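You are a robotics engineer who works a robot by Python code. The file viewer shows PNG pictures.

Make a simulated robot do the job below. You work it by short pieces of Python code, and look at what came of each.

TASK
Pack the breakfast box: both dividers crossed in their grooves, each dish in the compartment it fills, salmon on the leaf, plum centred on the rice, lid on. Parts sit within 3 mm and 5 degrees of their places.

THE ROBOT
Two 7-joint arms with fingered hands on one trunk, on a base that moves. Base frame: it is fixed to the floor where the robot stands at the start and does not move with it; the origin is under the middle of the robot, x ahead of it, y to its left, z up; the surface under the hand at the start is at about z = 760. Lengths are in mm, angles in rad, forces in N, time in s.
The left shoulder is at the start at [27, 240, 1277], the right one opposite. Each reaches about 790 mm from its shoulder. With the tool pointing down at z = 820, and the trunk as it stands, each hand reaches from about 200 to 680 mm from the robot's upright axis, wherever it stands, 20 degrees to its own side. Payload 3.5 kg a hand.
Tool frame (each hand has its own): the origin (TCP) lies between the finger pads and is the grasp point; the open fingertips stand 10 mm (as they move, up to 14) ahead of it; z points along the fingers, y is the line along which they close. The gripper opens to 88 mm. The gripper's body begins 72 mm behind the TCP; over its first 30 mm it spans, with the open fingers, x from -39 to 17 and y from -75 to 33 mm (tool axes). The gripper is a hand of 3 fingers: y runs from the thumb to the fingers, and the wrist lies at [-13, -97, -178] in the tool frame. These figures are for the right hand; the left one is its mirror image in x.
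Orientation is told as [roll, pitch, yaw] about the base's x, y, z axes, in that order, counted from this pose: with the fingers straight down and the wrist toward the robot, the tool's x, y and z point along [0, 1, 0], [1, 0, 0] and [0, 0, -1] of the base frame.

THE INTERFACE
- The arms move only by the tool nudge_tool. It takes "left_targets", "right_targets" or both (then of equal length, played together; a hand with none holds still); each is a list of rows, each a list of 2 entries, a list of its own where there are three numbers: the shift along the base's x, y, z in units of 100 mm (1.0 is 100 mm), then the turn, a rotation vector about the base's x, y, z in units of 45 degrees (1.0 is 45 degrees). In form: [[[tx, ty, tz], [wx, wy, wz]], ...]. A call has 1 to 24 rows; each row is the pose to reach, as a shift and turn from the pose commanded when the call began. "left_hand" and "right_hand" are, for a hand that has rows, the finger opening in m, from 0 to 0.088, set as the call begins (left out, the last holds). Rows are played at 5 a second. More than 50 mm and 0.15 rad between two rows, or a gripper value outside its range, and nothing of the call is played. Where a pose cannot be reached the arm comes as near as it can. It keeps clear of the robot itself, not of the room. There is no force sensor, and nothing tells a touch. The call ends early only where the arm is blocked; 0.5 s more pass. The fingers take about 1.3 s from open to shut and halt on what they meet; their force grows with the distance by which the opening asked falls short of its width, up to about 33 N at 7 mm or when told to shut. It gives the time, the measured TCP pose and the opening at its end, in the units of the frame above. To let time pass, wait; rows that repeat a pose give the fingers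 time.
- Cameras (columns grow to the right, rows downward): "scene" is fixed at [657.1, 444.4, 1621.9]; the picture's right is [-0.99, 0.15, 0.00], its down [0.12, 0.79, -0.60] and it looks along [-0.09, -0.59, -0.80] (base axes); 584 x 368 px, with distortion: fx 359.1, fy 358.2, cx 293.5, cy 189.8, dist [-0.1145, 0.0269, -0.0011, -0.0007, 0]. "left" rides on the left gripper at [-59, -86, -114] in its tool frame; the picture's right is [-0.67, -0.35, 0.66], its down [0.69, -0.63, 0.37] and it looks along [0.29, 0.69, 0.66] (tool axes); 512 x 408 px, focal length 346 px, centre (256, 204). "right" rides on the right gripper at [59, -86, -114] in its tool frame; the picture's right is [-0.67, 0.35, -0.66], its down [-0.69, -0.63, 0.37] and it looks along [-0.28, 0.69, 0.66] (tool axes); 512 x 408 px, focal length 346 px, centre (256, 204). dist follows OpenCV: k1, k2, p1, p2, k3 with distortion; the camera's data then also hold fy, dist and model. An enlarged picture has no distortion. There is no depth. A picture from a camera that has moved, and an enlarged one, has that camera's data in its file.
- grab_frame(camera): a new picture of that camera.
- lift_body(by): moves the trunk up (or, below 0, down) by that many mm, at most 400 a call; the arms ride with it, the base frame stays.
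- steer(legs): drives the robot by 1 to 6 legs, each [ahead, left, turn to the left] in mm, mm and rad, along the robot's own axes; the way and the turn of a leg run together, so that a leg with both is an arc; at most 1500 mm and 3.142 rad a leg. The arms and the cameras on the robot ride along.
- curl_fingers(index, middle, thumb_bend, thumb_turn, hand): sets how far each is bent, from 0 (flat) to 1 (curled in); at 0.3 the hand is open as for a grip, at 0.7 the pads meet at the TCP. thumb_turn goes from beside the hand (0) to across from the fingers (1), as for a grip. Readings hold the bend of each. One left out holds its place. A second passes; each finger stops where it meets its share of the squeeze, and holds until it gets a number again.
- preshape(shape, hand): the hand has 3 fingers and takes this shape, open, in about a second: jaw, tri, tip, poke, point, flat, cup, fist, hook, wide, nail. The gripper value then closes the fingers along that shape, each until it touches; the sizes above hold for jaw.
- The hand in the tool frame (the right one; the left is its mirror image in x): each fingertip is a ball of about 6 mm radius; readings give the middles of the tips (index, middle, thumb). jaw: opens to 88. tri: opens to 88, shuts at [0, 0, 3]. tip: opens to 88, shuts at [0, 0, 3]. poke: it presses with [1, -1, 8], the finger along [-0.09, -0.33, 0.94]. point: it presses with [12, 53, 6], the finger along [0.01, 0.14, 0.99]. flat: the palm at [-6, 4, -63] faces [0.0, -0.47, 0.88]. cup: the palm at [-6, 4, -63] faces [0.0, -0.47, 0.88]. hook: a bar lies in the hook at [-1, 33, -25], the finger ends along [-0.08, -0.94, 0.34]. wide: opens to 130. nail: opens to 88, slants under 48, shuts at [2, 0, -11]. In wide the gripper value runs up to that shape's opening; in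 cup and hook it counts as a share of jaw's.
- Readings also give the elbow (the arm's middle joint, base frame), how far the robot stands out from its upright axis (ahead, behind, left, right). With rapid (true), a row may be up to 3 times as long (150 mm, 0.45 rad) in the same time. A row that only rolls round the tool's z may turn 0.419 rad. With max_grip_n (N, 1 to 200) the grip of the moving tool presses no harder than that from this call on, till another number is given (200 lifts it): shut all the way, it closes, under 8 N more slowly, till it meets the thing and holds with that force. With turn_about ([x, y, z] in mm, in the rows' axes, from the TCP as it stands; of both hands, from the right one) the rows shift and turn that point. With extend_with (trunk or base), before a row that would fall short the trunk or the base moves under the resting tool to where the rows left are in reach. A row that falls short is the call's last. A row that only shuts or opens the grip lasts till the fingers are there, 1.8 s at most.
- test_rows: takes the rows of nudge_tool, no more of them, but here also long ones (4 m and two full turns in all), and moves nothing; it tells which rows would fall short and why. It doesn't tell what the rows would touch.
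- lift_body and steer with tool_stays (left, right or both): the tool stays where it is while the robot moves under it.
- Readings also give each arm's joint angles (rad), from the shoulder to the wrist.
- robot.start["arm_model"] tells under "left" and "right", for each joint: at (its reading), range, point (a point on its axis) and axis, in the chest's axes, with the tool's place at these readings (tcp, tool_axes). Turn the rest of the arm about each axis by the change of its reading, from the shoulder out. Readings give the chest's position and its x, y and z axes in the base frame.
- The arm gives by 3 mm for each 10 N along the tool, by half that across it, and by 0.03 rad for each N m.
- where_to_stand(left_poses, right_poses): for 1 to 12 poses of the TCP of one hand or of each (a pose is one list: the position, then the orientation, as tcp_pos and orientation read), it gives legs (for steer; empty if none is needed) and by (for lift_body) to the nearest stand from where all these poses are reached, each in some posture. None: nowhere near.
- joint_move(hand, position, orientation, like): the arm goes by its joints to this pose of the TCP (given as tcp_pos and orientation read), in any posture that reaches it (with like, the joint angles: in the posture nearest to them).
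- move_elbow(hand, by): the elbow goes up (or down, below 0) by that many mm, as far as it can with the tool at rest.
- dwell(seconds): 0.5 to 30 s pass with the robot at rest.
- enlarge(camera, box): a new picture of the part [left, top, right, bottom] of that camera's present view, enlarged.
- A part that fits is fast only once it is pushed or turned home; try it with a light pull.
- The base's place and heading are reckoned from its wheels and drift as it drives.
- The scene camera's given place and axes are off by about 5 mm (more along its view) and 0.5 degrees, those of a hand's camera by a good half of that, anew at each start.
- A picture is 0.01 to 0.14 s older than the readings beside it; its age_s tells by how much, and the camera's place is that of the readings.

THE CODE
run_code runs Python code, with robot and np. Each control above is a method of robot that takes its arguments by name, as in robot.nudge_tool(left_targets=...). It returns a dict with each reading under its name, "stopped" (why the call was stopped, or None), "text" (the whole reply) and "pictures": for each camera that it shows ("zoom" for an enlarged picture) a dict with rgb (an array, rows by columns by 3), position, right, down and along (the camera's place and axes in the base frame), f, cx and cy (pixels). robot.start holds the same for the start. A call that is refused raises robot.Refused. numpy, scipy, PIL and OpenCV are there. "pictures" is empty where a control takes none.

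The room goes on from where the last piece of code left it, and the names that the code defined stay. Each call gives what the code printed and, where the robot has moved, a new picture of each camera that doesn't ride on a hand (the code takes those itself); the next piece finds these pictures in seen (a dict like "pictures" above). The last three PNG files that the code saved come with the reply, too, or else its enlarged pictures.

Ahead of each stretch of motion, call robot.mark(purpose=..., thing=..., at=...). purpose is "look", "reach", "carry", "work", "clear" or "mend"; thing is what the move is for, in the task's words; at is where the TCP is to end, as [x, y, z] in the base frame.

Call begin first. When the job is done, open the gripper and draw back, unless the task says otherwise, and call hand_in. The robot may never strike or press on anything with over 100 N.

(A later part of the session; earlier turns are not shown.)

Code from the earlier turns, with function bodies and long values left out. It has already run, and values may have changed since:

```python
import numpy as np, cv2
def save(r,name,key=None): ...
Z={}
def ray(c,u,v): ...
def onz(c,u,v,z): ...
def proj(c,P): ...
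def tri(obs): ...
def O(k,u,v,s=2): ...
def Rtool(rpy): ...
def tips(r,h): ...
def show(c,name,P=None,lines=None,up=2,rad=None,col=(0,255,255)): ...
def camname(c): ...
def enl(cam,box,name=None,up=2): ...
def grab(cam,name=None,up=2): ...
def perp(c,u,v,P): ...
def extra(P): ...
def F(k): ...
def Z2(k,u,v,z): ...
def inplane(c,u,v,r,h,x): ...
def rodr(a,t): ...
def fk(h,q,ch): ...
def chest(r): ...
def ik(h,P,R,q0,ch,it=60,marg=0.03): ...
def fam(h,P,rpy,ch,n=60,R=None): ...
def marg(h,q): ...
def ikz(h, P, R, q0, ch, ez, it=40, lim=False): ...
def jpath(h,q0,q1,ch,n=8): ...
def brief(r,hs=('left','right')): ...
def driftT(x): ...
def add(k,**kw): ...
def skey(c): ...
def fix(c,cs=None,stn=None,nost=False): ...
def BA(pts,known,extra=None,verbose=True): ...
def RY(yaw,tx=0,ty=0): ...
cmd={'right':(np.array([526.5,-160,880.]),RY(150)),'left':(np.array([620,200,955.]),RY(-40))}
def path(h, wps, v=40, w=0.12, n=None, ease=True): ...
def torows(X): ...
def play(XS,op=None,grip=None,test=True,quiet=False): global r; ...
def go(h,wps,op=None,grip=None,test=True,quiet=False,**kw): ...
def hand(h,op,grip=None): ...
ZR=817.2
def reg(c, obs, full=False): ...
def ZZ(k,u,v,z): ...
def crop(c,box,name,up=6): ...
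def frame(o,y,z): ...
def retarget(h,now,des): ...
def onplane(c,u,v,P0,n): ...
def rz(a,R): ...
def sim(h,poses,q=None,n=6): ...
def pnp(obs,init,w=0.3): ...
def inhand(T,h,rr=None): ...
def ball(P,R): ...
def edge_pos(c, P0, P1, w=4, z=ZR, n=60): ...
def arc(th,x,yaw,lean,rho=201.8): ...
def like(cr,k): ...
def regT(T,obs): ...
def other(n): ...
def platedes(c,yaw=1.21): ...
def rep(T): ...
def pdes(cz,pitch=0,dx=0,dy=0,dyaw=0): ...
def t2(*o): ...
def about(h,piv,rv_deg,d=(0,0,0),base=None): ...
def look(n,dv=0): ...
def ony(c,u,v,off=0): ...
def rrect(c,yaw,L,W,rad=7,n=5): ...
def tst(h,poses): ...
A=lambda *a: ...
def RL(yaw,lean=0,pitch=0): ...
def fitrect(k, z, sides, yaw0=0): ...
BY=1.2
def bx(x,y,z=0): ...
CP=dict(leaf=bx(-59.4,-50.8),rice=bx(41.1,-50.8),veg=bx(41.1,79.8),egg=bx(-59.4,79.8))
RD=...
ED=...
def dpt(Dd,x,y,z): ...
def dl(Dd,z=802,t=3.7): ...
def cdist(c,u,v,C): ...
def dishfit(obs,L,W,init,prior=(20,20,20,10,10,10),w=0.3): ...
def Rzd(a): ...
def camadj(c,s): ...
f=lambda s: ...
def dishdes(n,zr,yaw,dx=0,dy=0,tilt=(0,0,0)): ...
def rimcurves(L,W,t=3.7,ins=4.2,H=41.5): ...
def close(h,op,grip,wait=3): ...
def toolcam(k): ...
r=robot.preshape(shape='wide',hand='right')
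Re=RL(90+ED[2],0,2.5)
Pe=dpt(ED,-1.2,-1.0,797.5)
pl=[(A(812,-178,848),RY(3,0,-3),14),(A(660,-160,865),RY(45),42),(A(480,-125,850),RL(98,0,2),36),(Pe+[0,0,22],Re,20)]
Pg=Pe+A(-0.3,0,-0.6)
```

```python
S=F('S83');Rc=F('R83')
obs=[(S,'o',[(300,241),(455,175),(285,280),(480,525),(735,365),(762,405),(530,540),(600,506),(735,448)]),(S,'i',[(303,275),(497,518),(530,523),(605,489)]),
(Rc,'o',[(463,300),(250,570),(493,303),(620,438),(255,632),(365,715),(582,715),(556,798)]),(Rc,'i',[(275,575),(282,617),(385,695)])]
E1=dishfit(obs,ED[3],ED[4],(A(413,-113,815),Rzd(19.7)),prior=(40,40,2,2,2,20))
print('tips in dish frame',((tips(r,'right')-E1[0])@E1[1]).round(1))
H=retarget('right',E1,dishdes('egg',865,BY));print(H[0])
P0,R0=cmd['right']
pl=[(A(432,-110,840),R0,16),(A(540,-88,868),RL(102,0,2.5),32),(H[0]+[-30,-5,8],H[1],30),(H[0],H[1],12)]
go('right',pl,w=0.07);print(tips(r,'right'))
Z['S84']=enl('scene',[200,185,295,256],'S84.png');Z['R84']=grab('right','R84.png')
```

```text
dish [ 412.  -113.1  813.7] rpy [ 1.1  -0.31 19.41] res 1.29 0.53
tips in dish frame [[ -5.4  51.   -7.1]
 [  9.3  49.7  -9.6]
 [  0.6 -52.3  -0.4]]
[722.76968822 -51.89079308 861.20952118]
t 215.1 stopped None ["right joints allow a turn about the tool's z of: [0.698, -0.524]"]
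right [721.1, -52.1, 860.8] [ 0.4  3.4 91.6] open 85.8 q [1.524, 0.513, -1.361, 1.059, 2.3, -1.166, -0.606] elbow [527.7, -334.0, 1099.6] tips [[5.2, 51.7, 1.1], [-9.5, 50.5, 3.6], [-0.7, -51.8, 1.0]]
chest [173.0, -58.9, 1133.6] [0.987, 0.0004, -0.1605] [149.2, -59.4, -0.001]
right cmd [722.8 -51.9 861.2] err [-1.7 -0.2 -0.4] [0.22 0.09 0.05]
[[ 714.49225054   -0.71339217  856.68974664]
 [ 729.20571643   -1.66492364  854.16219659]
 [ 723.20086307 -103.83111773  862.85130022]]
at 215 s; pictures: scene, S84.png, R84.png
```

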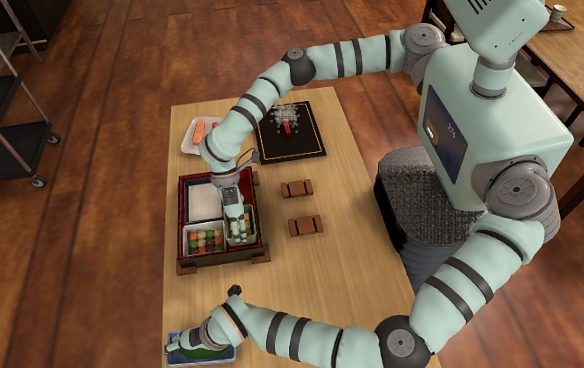

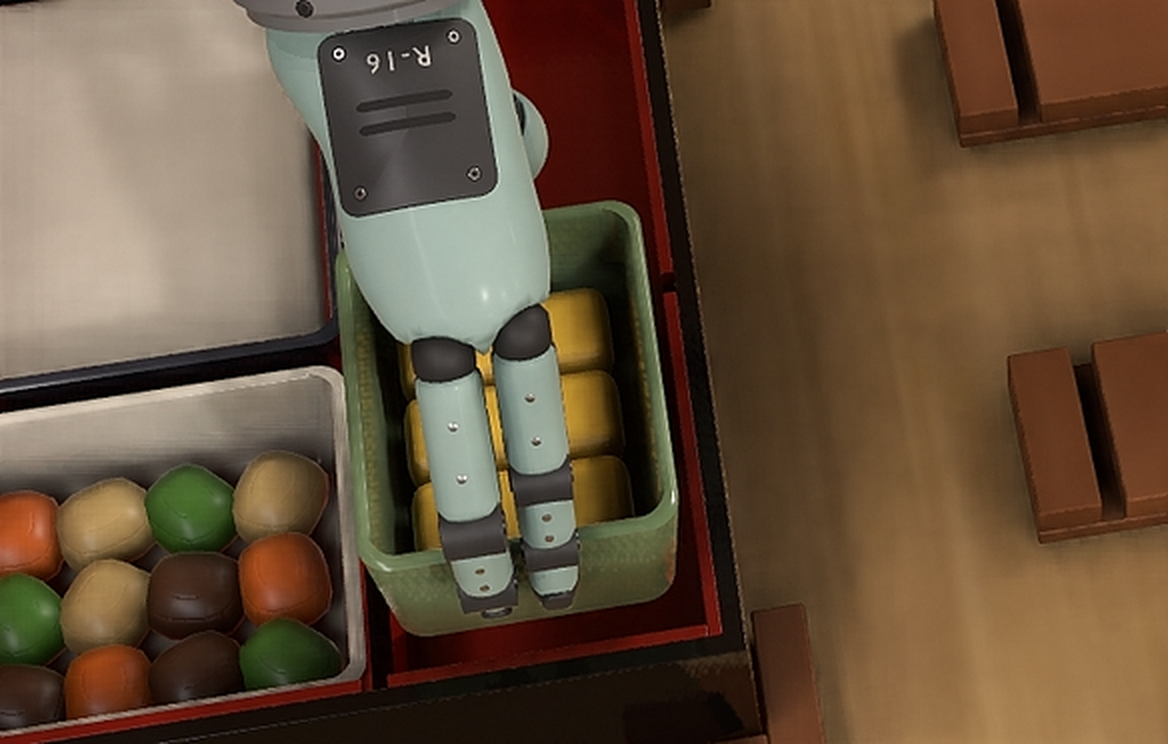

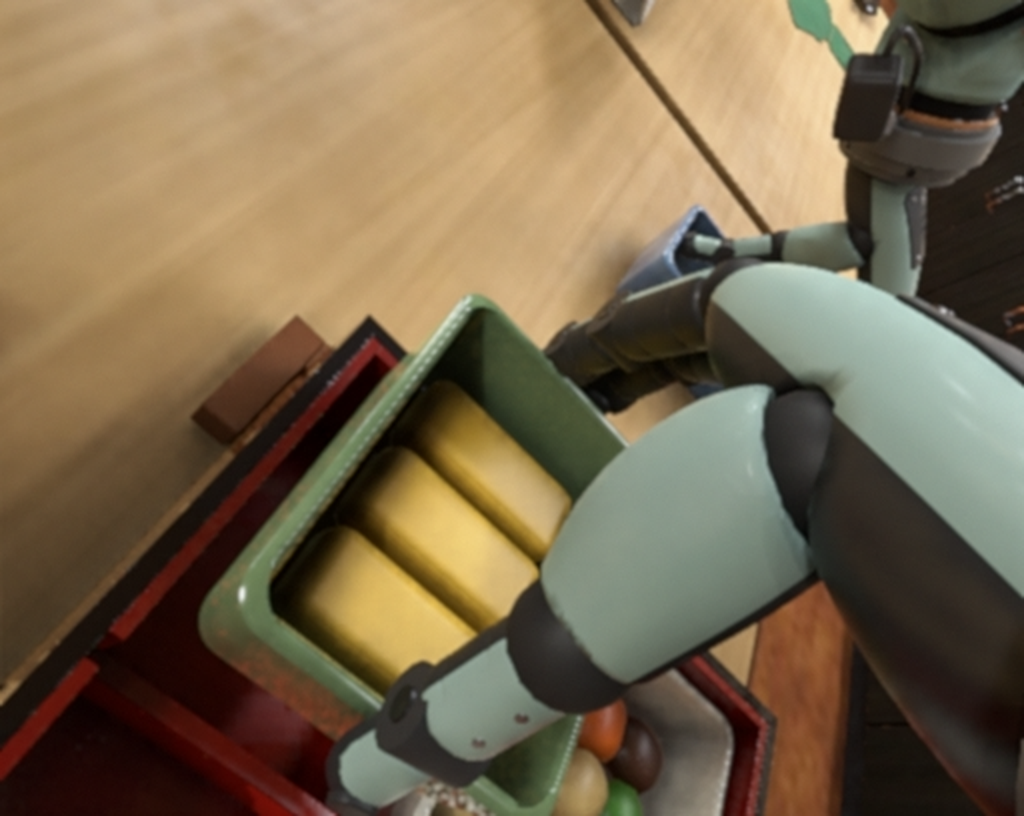

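```python
S=F('S84');Rc=F('R84')
obs=[(S,'o',[(548,210),(605,201),(640,225),(676,490),(336,280),(358,540),(400,570),(640,535)]),(S,'i',[(400,555),(635,517),(660,490),(627,240),(373,535)]),(S,'b',[(440,634),(640,603)]),
(Rc,'o',[(463,300),(250,570),(493,303),(620,438),(255,632),(365,715),(582,720),(556,800)]),(Rc,'i',[(275,575),(282,617),(385,695)])]
E2=dishfit(obs,ED[3],ED[4],dishdes('egg',864,BY),prior=(40,40,2,3,3,20))
E2s=dishfit(obs[:3],ED[3],ED[4],dishdes('egg',864.5,BY),prior=(40,40,.5,2,2,20))
print(CP['egg'],ZZ('S84',706,626,ZR),ZZ('S84',745,647,ZR))
S=F('S82b')
Rf=dishfit([(S,'o',[(350,118),(585,87),(608,110),(631,390),(322,150),(319,425),(350,449),(610,411)])],RD[3],RD[4],dishdes('rice',807.5,BY),prior=(40,40,.01,.01,.01,20));print(CP['rice'])
```

```text
dish [722.6 -51.1 864.3] rpy [-0.07 -0.07  1.22] res 0.85 0.41
dish [722.9 -51.3 864.3] rpy [-0.67 -1.26  1.55] res 0.66 0.26
[722.74182229 -51.0614812    0.        ] [682.83984009  -3.52138072 817.2       ] [674.09734606   3.60810924 817.2       ]
dish [ 823.4 -179.3  807.5] rpy [-0.   -0.    1.42] res 1.62 0.62
[ 825.95486102 -179.52812526    0.        ]
at 215 s; pictures: none, as the robot has not moved
```

```python
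Vn=(A(722.7,-51.2,864.3),E2[1])
W=[retarget('right',Vn,dishdes('egg',z,BY,dx=-0.6,dy=dy,tilt=(t,0,0))) for z,dy,t in [(850,-0.5,1.5),(837,-1.8,5),(826.5,-3,8)]]
print([w[0].round(1) for w in W])
go('right',[(w[0],w[1],6) for w in W],w=0.04);print(tips(r,'right'))
Z['S85']=enl('scene',[200,190,295,261],'S85.png');Z['R85']=grab('right','R85.png')
```

```text
[array([722.2, -52.2, 846.9]), array([722.2, -53.3, 833.9]), array([722.2, -54.3, 823.3])]
t 216.7 stopped None ["right joints allow a turn about the tool's z of: [0.524, -0.349]"]
right [722.4, -54.6, 824.6] [ 0.3 -4.3 91.6] open 85.7 q [1.398, 0.508, -1.297, 1.014, 2.34, -1.082, -0.801] elbow [519.4, -341.5, 1062.6] tips [[5.2, 51.7, 1.1], [-8.7, 50.2, 2.8], [-0.7, -51.8, 1.0]]
chest [173.0, -59.7, 1133.3] [0.9869, 0.0005, -0.1613] [149.2, -59.4, -0.001]
right cmd [722.2 -54.3 823.3] err [ 0.2 -0.3  1.3] [-0.17  0.11  0.13]
[[ 715.74052779   -3.13219269  827.40289868]
 [ 729.66477159   -4.10311279  825.52599998]
 [ 724.54924464 -106.13907815  819.71797466]]
at 217 s; pictures: scene, S85.png, R85.png
```

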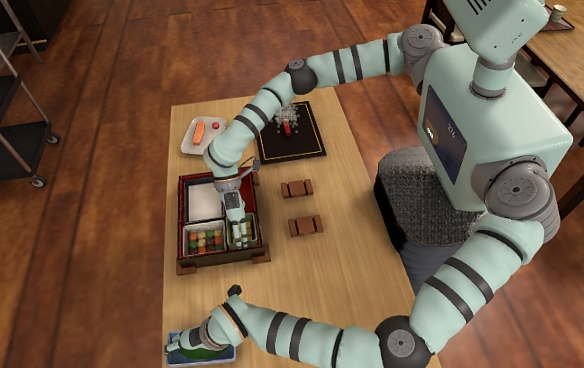

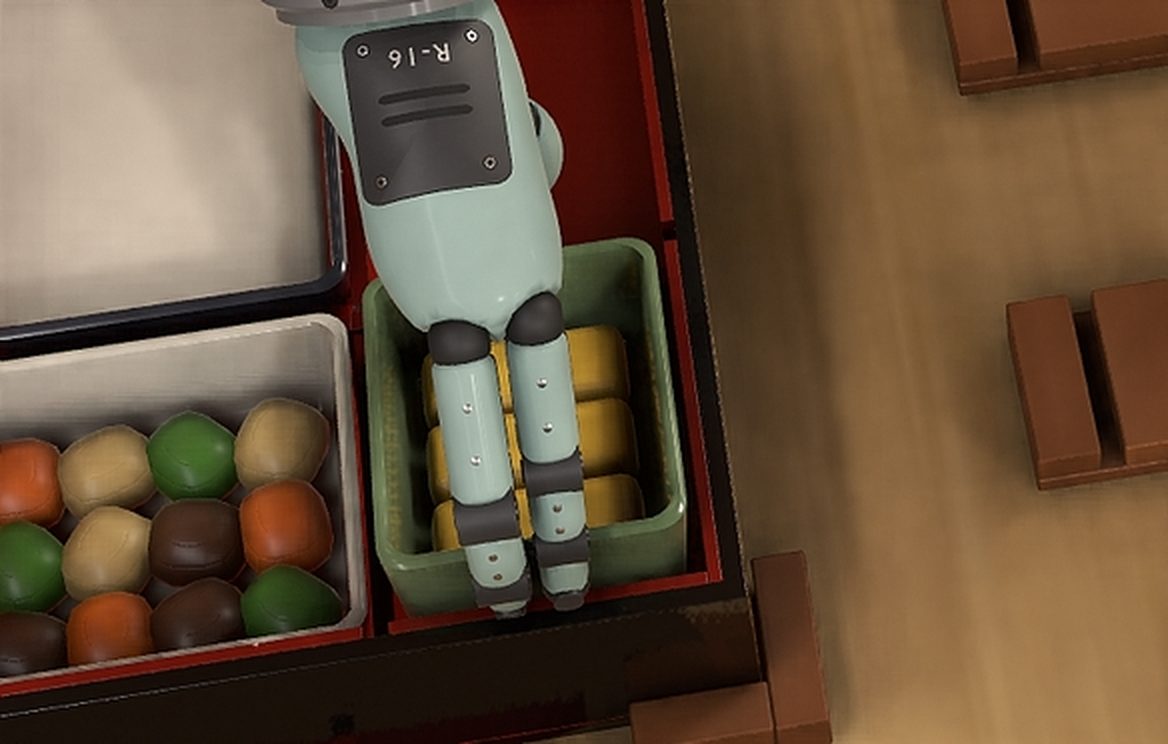

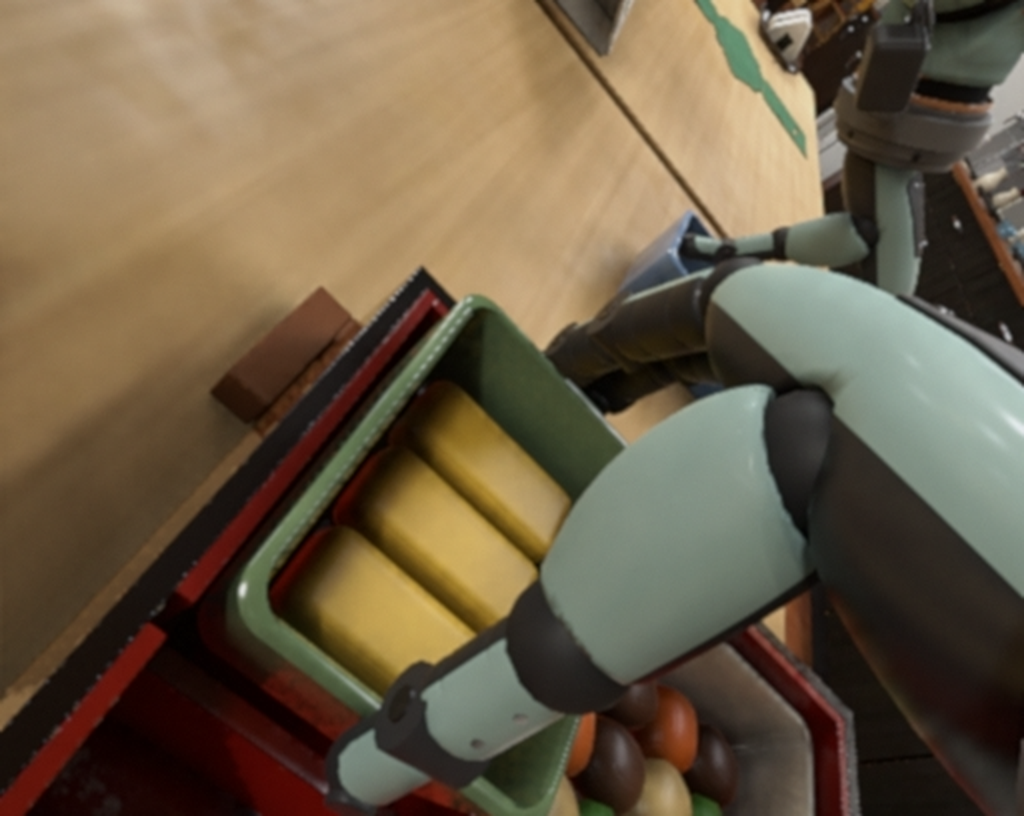

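```python
robot.mark(purpose='clear',thing='egg dish',at=[723,-54,850])
close('right',108,18,3)
Z['S86']=enl('scene',[200,205,295,266],'S86.png');Z['R86']=grab('right','R86.png')
```

```text
t 218.3 stopped None ["right joints allow a turn about the tool's z of: [0.524, -0.349]"]
right [721.8, -53.6, 823.4] [ 0.3 -4.3 91.6] open 108.8 q [1.398, 0.508, -1.297, 1.018, 2.337, -1.08, -0.799] elbow [516.4, -344.8, 1063.0] tips [[5.0, 59.2, -3.8], [-9.0, 59.9, -3.2], [0.2, -62.2, -4.1]]
chest [172.7, -59.5, 1133.3] [0.987, 0.0004, -0.161] [149.2, -59.4, -0.001]
right cmd [722.2 -54.3 823.3] err [-0.4  0.7  0.1] [-0.17  0.11  0.13]
at 218 s; pictures: scene, S86.png, R86.png
```

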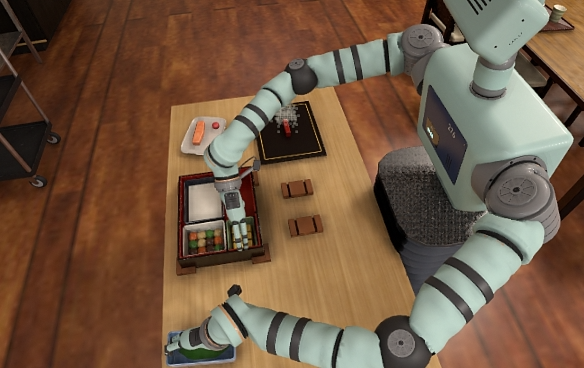

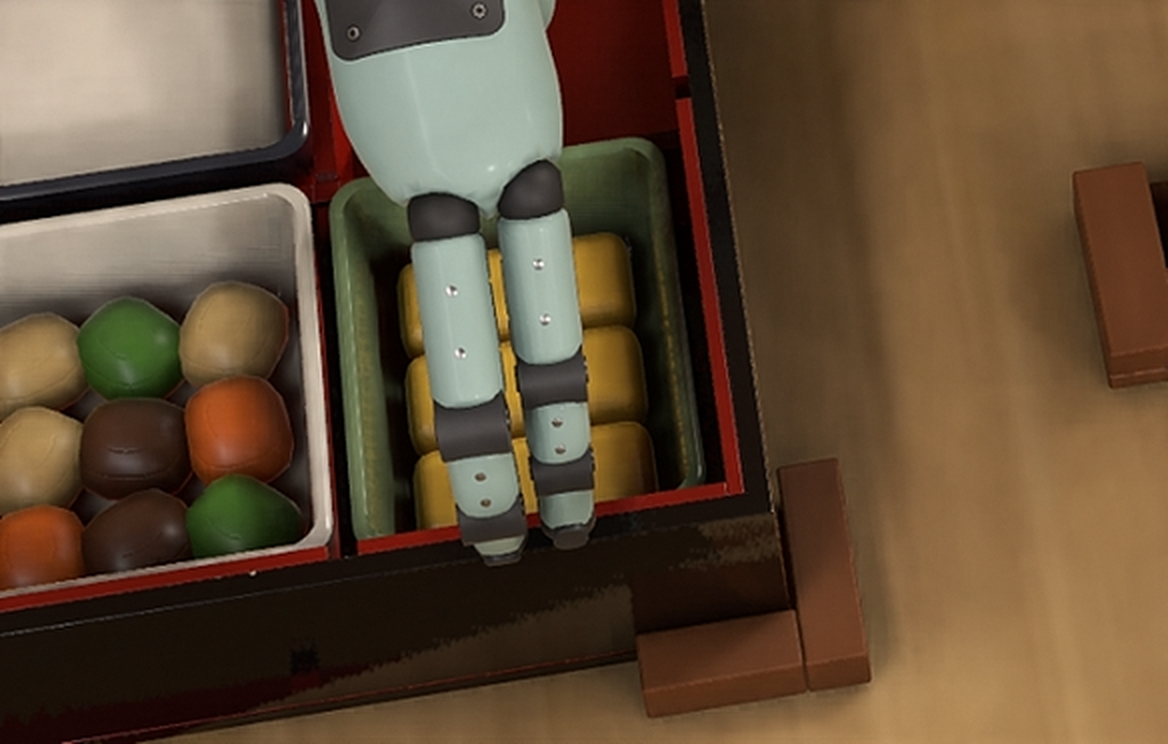

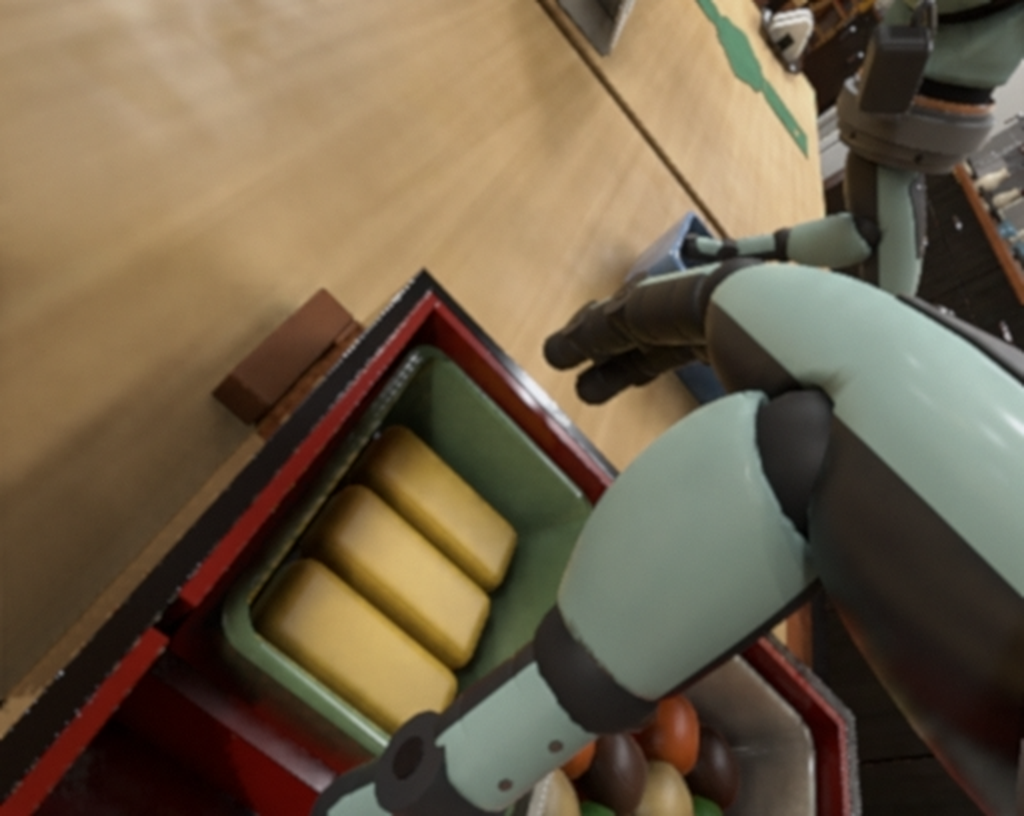

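```python
Z['S87']=enl('scene',[158,310,246,368],'S87.png')
print(np.array(r['left_tcp_pos'])-cmd['left'][0])
c0=A(835,216,0)
for yaw,lean in [(90,-8),(90,-14),(-90,14),(-90,20)]:
    print('yaw',yaw,'lean',lean,RL(yaw,lean)[:,2].round(2))
    pl=[(c0+[0,0,835],RY(yaw*0.15)),(c0+[0,0,830],RL(yaw,lean)),(c0+[0,0,800],RL(yaw,lean)),(c0+[0,-20,870],RL(yaw,lean)),(A(725,-182,865),RL(1,lean)),(A(725,-182,825),RL(1,lean,7))];sim('left',pl);tst('left',pl)
```

```text
[ 0.8 -0.7  1.3]
yaw 90 lean -8 [ 0.14 -0.   -0.99]
left [835. 216. 835.] q [ 1.24  0.84 -1.11  1.16  1.16 -1.16  1.3 ] e 0.001 elbow [ 483.  328. 1063.] minz 1048 marg 1.12
left [835. 216. 830.] q [ 1.41  0.39 -1.05  0.48  1.22 -1.86  2.62] e 0.001 elbow [ 524.  187. 1061.] minz 1052 marg 0.38
left [835. 216. 800.] q [ 1.44  0.25 -1.11  0.2   1.17 -1.64  2.47] e 0.006 elbow [ 521.  147. 1056.] minz 1056 marg 0.16
left [835. 196. 870.] q [ 1.58  0.2  -1.05  0.06  1.19 -1.74  2.42] e 0.029 elbow [ 526.  117. 1097.] minz 1064 marg 0.03
left [ 725. -182.  865.] q [ 1.7  -0.34 -0.73  0.06  0.84 -1.13  1.25] e 0.202 elbow [ 454.  -27. 1102.] minz 1095 marg 0.03
left [ 725. -182.  825.] q [ 1.62 -0.33 -0.41  0.06  0.59 -1.12  1.16] e 0.135 elbow [ 462.  -15. 1089.] minz 1089 marg 0.03
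left left hand would fall short: row 3, 5, 6 (row 3: the arm is stretched; short by 12.0 mm and 0.0 rad; the last pose is in reach with the trunk moved by -150.0 mm; with extend_with the robot looks for a place from which the rows are in reach)
left fingertips at the last pose, as now bent (base frame): [[791.0, -185.0, 825.0], [792.0, -172.0, 822.0], [663.0, -181.0, 840.0]]
yaw 90 lean -14 [ 0.24 -0.   -0.97]
left [835. 216. 835.] q [ 1.24  0.84 -1.11  1.16  1.16 -1.16  1.3 ] e 0.001 elbow [ 483.  328. 1063.] minz 1048 marg 1.12
left [835. 216. 830.] q [ 1.33  0.48 -1.02  0.74  1.17 -1.91  2.79] e 0.001 elbow [ 516.  224. 1047.] minz 1045 marg 0.21
left [835. 216. 800.] q [ 1.32  0.43 -1.05  0.63  1.12 -1.79  2.74] e 0.001 elbow [ 515.  209. 1037.] minz 1037 marg 0.26
left [835. 196. 870.] q [ 1.37  0.49 -0.98  0.81  1.24 -2.07  2.87] e 0.001 elbow [ 521.  222. 1061.] minz 1041 marg 0.14
left [ 725. -182.  865.] q [ 1.41  0.21 -1.17  1.25  1.03 -1.43  1.89] e 0.001 elbow [ 516.  137. 1045.] minz 1038 marg 0.61
left [ 725. -182.  825.] q [ 1.39  0.16 -1.17  1.08  1.11 -1.33  1.74] e 0.001 elbow [ 510.  123. 1033.] minz 1033 marg 0.56
left left hand would fall short: row 5, 6 (row 5: the arm would meet the other arm; short by 170.0 mm and 0.663 rad; the last pose is in reach with the trunk moved by -150.0 mm; with extend_with the robot looks for a place from which the rows are in reach)
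left fingertips at the last pose, as now bent (base frame): [[791.0, -185.0, 826.0], [791.0, -171.0, 821.0], [663.0, -180.0, 840.0]]
yaw -90 lean 14 [ 0.24  0.   -0.97]
left [835. 216. 835.] q [ 1.21  0.88 -1.07  1.08  1.46 -0.91  0.5 ] e 0.0 elbow [ 475.  340. 1063.] minz 1049 marg 1.05
left [835. 216. 830.] q [ 1.31  0.61 -0.76  0.36  2.25 -1.54 -1.42] e 0.071 elbow [ 511.  265. 1062.] minz 1047 marg 0.32
left [835. 216. 800.] q [ 1.34  0.7  -1.38  0.46  2.78 -1.31 -1.55] e 0.082 elbow [ 505.  282. 1063.] minz 1059 marg 0.08
left [835. 196. 870.] q [ 1.48  0.58 -1.36  0.2   2.83 -1.55 -1.46] e 0.004 elbow [ 525.  236. 1093.] minz 1067 marg 0.03
left [ 725. -182.  865.] q [ 1.76 -0.37 -1.57  0.06  1.57 -1.38  1.28] e 0.101 elbow [ 441.  -38. 1091.] minz 1073 marg 0.03
left [ 725. -182.  825.] q [ 1.69 -0.37 -1.57  0.06  1.6  -1.36  1.25] e 0.048 elbow [ 441.  -33. 1075.] minz 1075 marg 0.03
left left hand would fall short: row 2, 3, 4, 5, 6 (row 2: the arm is stretched; short by 1.0 mm and 0.244 rad; the last pose is in reach with the trunk moved by -150.0 mm; with extend_with the robot looks for a place from which the rows are in reach)
left fingertips at the last pose, as now bent (base frame): [[791.0, -187.0, 823.0], [792.0, -173.0, 826.0], [663.0, -186.0, 840.0]]
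yaw -90 lean 20 [ 0.34  0.   -0.94]
left [835. 216. 835.] q [ 1.21  0.88 -1.07  1.08  1.46 -0.91  0.5 ] e 0.0 elbow [ 475.  340. 1063.] minz 1049 marg 1.05
left [835. 216. 830.] q [ 1.28  0.63 -0.72  0.39  2.22 -1.45 -1.52] e 0.001 elbow [ 507.  271. 1056.] minz 1041 marg 0.35
left [835. 216. 800.] q [ 1.31  0.55 -0.78  0.19  2.3  -1.41 -1.67] e 0.014 elbow [ 514.  246. 1054.] minz 1054 marg 0.16
left [835. 196. 870.] q [ 1.47  0.51 -0.76  0.06  2.29 -1.56 -1.57] e 0.039 elbow [ 529.  221. 1098.] minz 1059 marg 0.03
left [ 725. -182.  865.] q [ 1.76 -0.37 -1.57  0.06  1.55 -1.43  1.26] e 0.115 elbow [ 441.  -38. 1092.] minz 1088 marg 0.03
left [ 725. -182.  825.] q [ 1.68 -0.37 -1.49  0.09  1.44 -1.47  1.33] e 0.034 elbow [ 441.  -33. 1076.] minz 1076 marg 0.03
left left hand would fall short: row 3, 5, 6 (row 3: the arm is stretched; short by 27.0 mm and 0.0 rad; the last pose is in reach with the trunk moved by -150.0 mm; with extend_with the robot looks for a place from which the rows are in reach)
left fingertips at the last pose, as now bent (base frame): [[791.0, -187.0, 823.0], [792.0, -173.0, 826.0], [663.0, -187.0, 840.0]]
at 218 s; pictures: scene, S87.png
```

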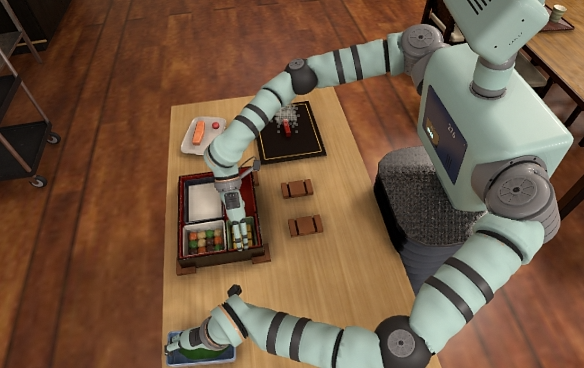

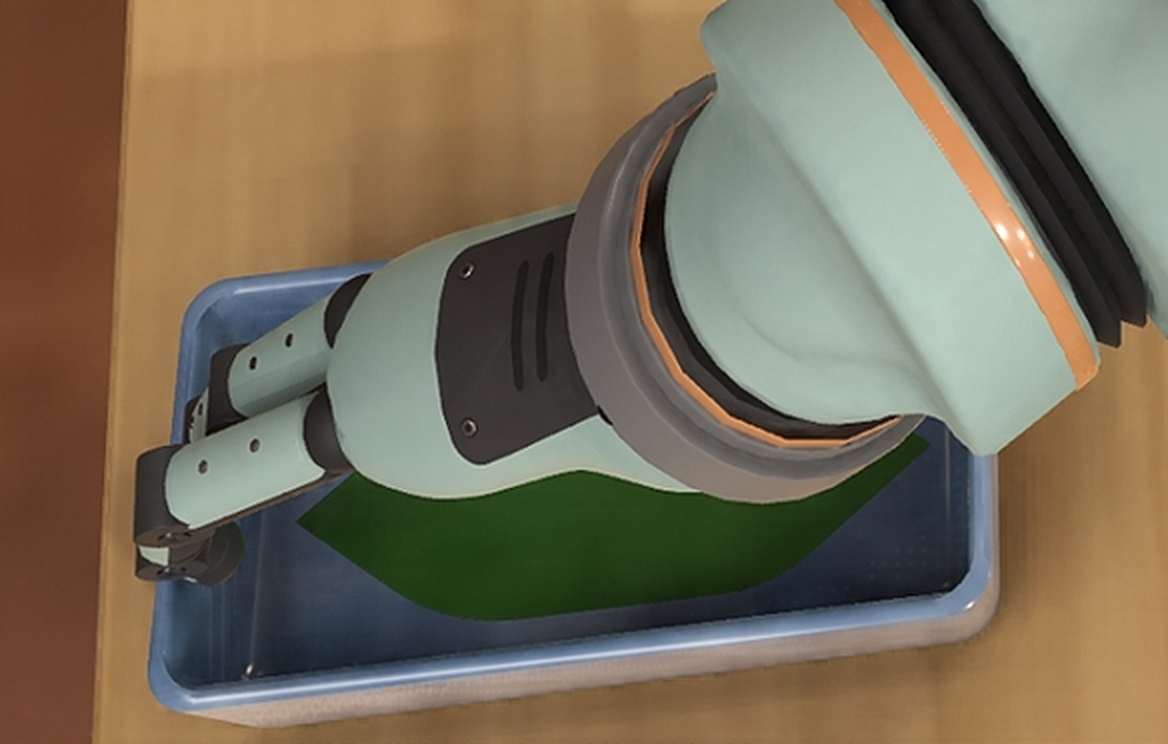

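```python
S=F('S87')
L0=dishfit([(S,'o',[(230,278),(370,260),(184,320),(172,430),(149,660),(200,713),(950,617),(991,570),(989,470)]),(S,'i',[(200,690),(940,594),(970,560),(170,660)])],150.8,75.0,(A(835,216,802),Rzd(0)),prior=(40,40,.01,.01,.01,20))
LD=A(L0[0][0],L0[0][1],np.degrees(np.arctan2(L0[1][1,0],L0[1][0,0])),150.8,75.0)
Rl=RL(90+LD[2],-14,1.5);Pl=dpt(LD,0.3,0,799.0)
robot.mark(purpose='reach',thing='leaf dish',at=[float(x) for x in Pl])
XL=path('left',[(A(832,215,822),RY(4),9),(Pl+[-3,0,36],RL(50,-9,1)),(Pl+[0,0,22],Rl)],w=0.125)
XR=path('right',[(A(722,-58,850),RL(90,0,-2),10),(A(740,-200,880),RY(76),36),(A(770,-330,880),RY(60),30)],n=len(XL))
print(len(XL),np.abs(np.diff(XR,axis=0)).max(0).round(2))
play({'left':XL,'right':XR},{'left':94,'right':50},grip=18);print(tips(r,'left'))
Z['S88']=enl('scene',[158,300,256,368],None);Z['L88']=grab('left',None);Z['R88']=grab('right','R88.png')
show(F('S88'),'a.png',P=tips(r,'left'),rad=6,lines=dl(LD));show(F('L88'),'b.png',P=tips(r,'left'),rad=6,lines=dl(LD))
```

```text
dish [835.2 218.8 802. ] rpy [-0.   -0.   -2.18] res 0.5 0.16
16 [ 5.45 31.92  7.16  0.01  0.    0.05]
t 222.7 stopped None ["left joints allow a turn about the tool's z of: [1.92, -0.175]", "right joints allow a turn about the tool's z of: [0.524, -0.698]"]
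left [836.7, 219.2, 820.0] [-13.6   1.6  87.3] open 119.3 q [1.307, 0.513, -1.021, 0.77, 1.164, -1.845, 2.724] elbow [509.8, 235.5, 1047.4] tips [[-5.0, 65.9, -7.8], [8.3, 66.2, -7.2], [-0.2, -67.3, -9.3]]
right [769.9, -330.4, 878.6] [ 0.3 -0.1 60.3] open 49.2 q [1.34, 1.084, -1.285, 1.168, 2.396, -1.058, -0.63] elbow [457.1, -492.4, 1117.6] tips [[4.9, 31.2, 2.2], [-9.0, 30.5, 2.4], [-0.4, -31.3, 2.9]]
chest [172.0, -59.7, 1133.6] [0.9871, 0.0006, -0.1602] [149.2, -59.4, -0.001]
left cmd [835.5 218.8 821. ] err [ 1.2  0.4 -1. ] [-0.1   0.43 -0.39]
right cmd [ 770. -330.  880.] err [-0.1 -0.4 -1.4] [0.24 0.19 0.28]
[[842.88448826 285.09907735 826.90751109]
 [830.12111379 285.90593968 823.1946624 ]
 [831.51110385 152.35235635 830.96758383]]
at 223 s; pictures: scene, R88.png, a.png, b.png
```

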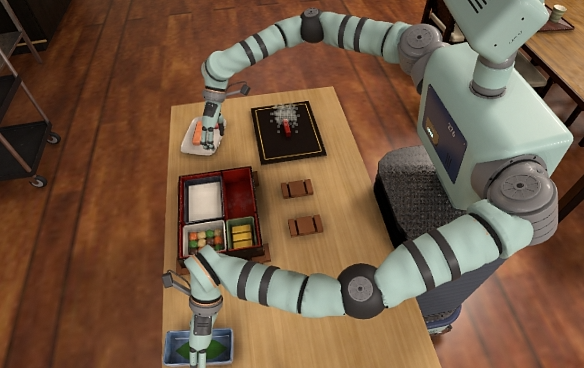

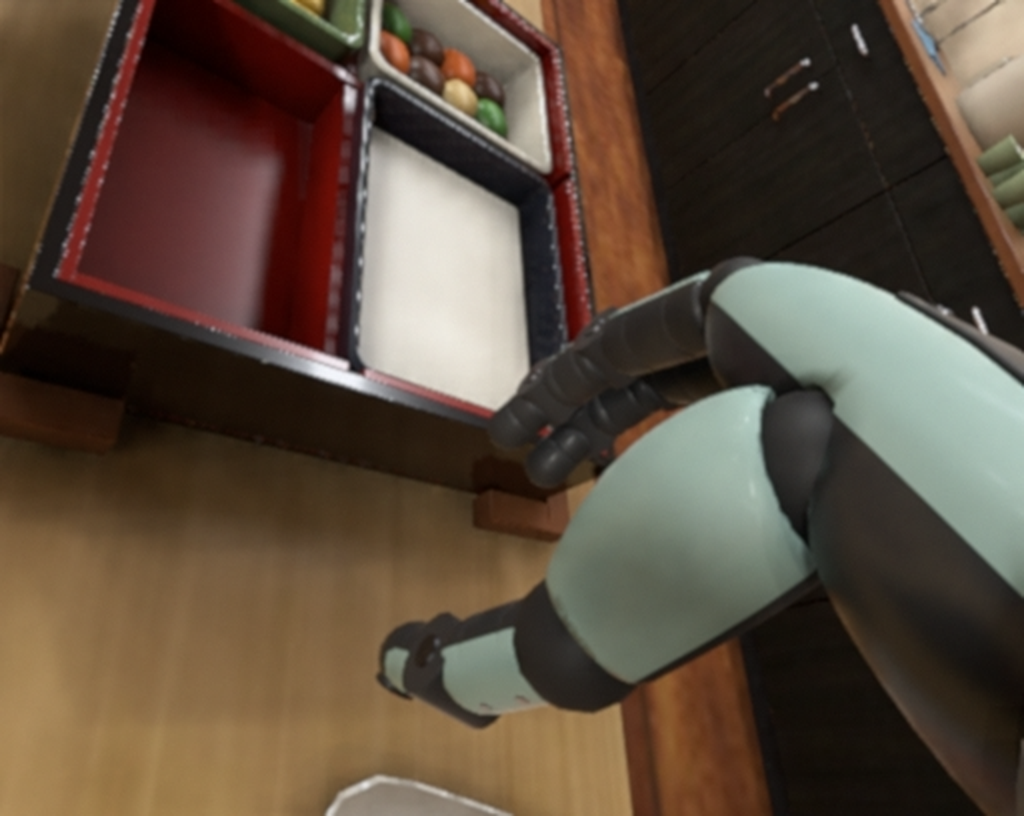

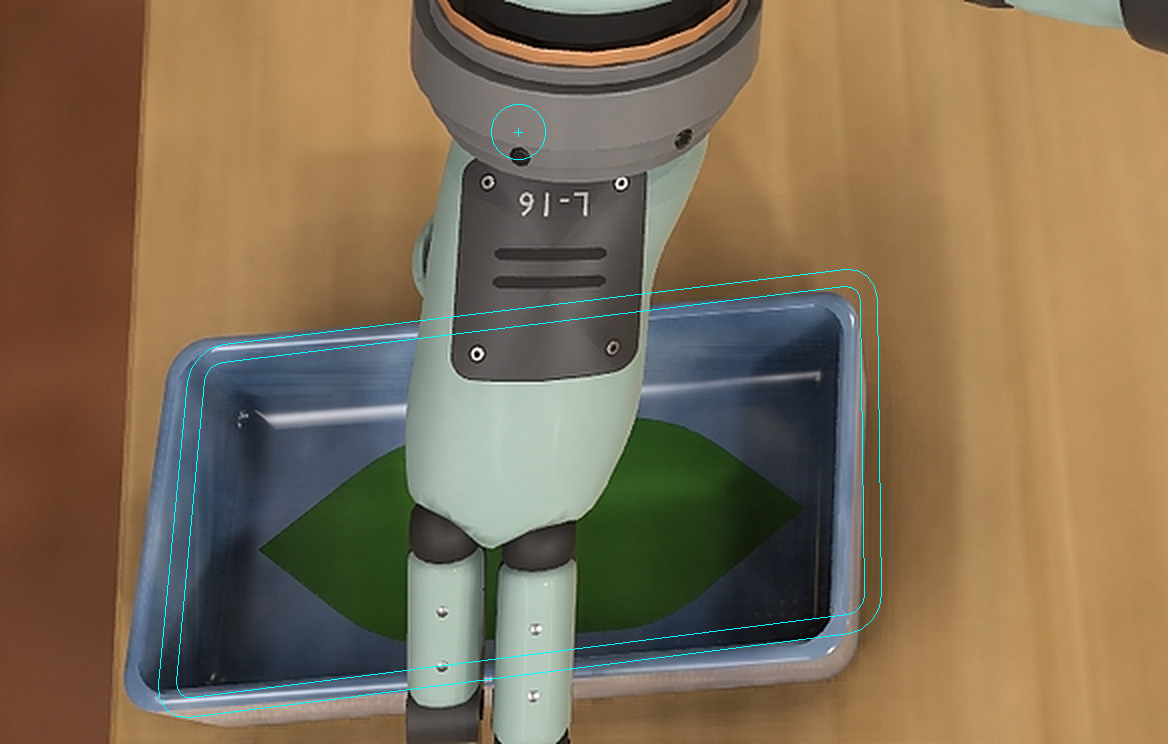

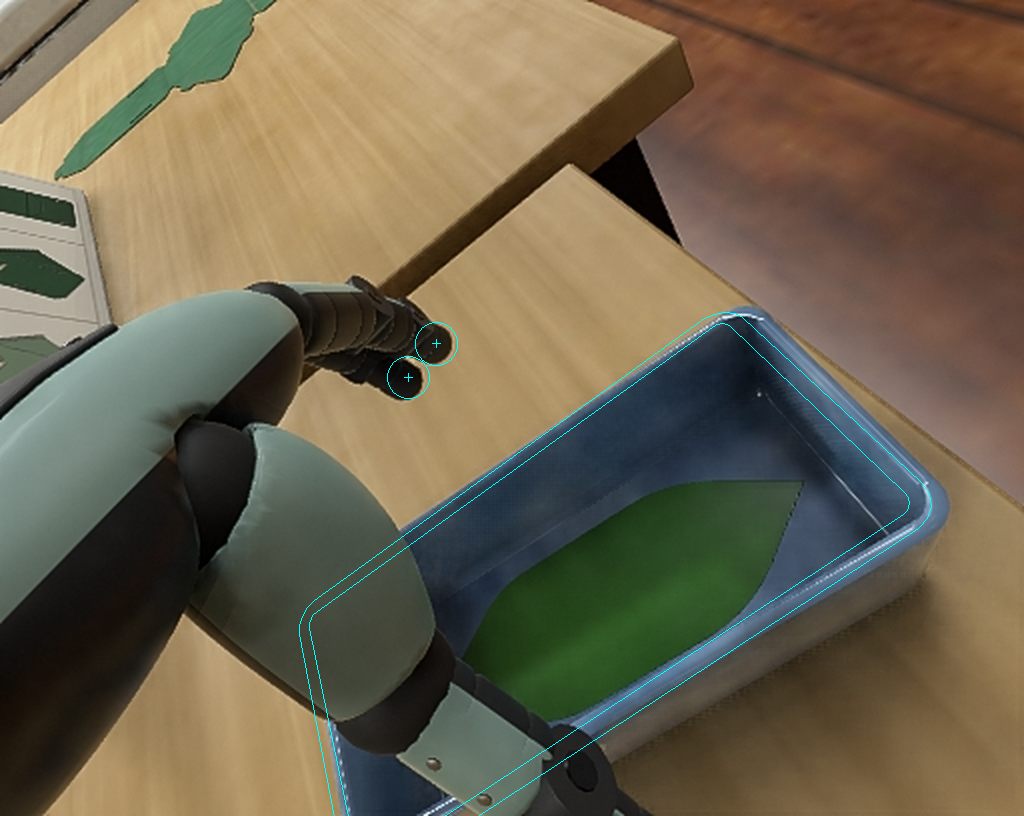

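```python
S=F('S88');Lc=F('L88')
L0=dishfit([(S,'o',[(215,338),(410,323),(660,303),(810,291),(168,380),(126,670),(175,713),(400,691),(600,672),(810,652),(856,330),(852,610)]),(Lc,'o',[(410,525),(730,312),(775,318),(938,482),(925,540),(620,735)])],150.8,75.0,(A(840,220,802),Rzd(-4)),prior=(40,40,.01,.01,.01,20))
LD=A(L0[0][0],L0[0][1],np.degrees(np.arctan2(L0[1][1,0],L0[1][0,0])),150.8,75.0)
Rl=RL(90.3+LD[2],-14,1.3);Pl=dpt(LD,-1.2,0,799.6);print(Pl)
go('left',[(Pl+[0,0,8],Rl,8),(Pl,Rl,5)],op=96,grip=18);print(tips(r,'left'))
```

```text
dish [840.6 219.2 802. ] rpy [ 0.    0.   -4.31] res 3.26 1.03
[839.38081167 219.31163044 799.6       ]
t 226.1 stopped None ["left joints allow a turn about the tool's z of: [1.745, -0.175]"]
left [840.7, 219.4, 799.5] [-14.    1.3  85.6] open 95.8 q [1.299, 0.473, -1.047, 0.688, 1.103, -1.731, 2.656] elbow [511.6, 222.0, 1040.3] tips [[-4.7, 52.6, 0.2], [8.9, 54.0, 1.0], [0.4, -53.6, -1.0]]
chest [172.0, -59.8, 1133.6] [0.9871, 0.0006, -0.1602] [149.2, -59.4, -0.001]
left cmd [839.4 219.3 799.6] err [ 1.3  0.1 -0.1] [ 0.02 -0.04 -0.23]
[[849.33071203 271.49948312 799.28865169]
 [836.46971096 273.80300075 795.18396437]
 [835.96147787 166.0384439  801.55200839]]
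at 226 s; pictures: scene
```

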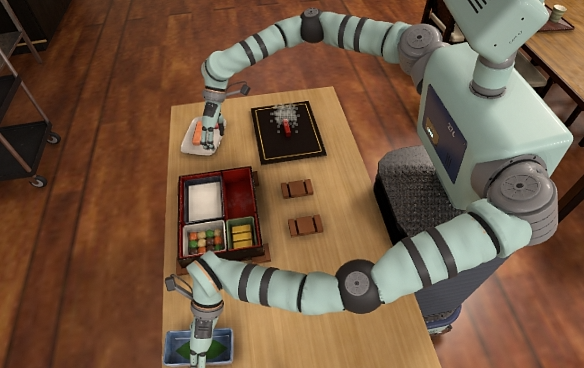

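```python
close('left',60,16,5);print(tips(r,'left'))
Z['L89a']=grab('left','L89a.png')
robot.mark(purpose='carry',thing='leaf dish',at=[725,-182,822])
go('left',[(Pl+[-2,0,13],Rl,3.5)]);print(tips(r,'left'))
Z['L89']=grab('left','L89.png');Z['S89']=enl('scene',[158,300,256,368],'S89.png')
```

```text
t 228.0 stopped None ["left joints allow a turn about the tool's z of: [1.745, -0.175]"]
left [841.1, 219.1, 800.3] [-14.    1.5  85.7] open 70.6 q [1.299, 0.473, -1.047, 0.684, 1.105, -1.728, 2.651] elbow [508.6, 219.2, 1036.2] tips [[-5.1, 35.7, 4.3], [10.0, 36.9, 3.8], [-0.6, -45.8, 4.1]]
chest [171.7, -59.7, 1133.6] [0.9871, 0.0006, -0.1599] [149.3, -59.4, -0.001]
left cmd [839.4 219.3 799.6] err [ 1.7 -0.2  0.7] [-0.26  0.04 -0.12]
[[849.73184889 254.16060176 796.39674641]
 [835.08289165 256.37564021 793.2027432 ]
 [839.23936834 173.22397035 797.70424314]]
t 229.2 stopped None ["left joints allow a turn about the tool's z of: [1.745, -0.175]"]
left [838.3, 219.2, 813.2] [-13.9   1.3  85.6] open 70.6 q [1.293, 0.511, -1.025, 0.77, 1.129, -1.803, 2.693] elbow [509.1, 234.6, 1042.2] tips [[-5.1, 35.7, 4.3], [9.9, 36.3, 2.3], [0.6, -46.5, 2.3]]
chest [172.4, -59.6, 1133.6] [0.987, 0.0006, -0.1605] [149.2, -59.4, -0.001]
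left cmd [837.4 219.3 812.6] err [ 0.9 -0.1  0.6] [ 0.03  0.08 -0.23]
[[847.00047097 254.26237737 809.46884764]
 [832.04746897 255.97780254 807.78805984]
 [834.70046068 172.79836333 811.84669616]]
at 229 s; pictures: scene, L89a.png, L89.png, S89.png
```

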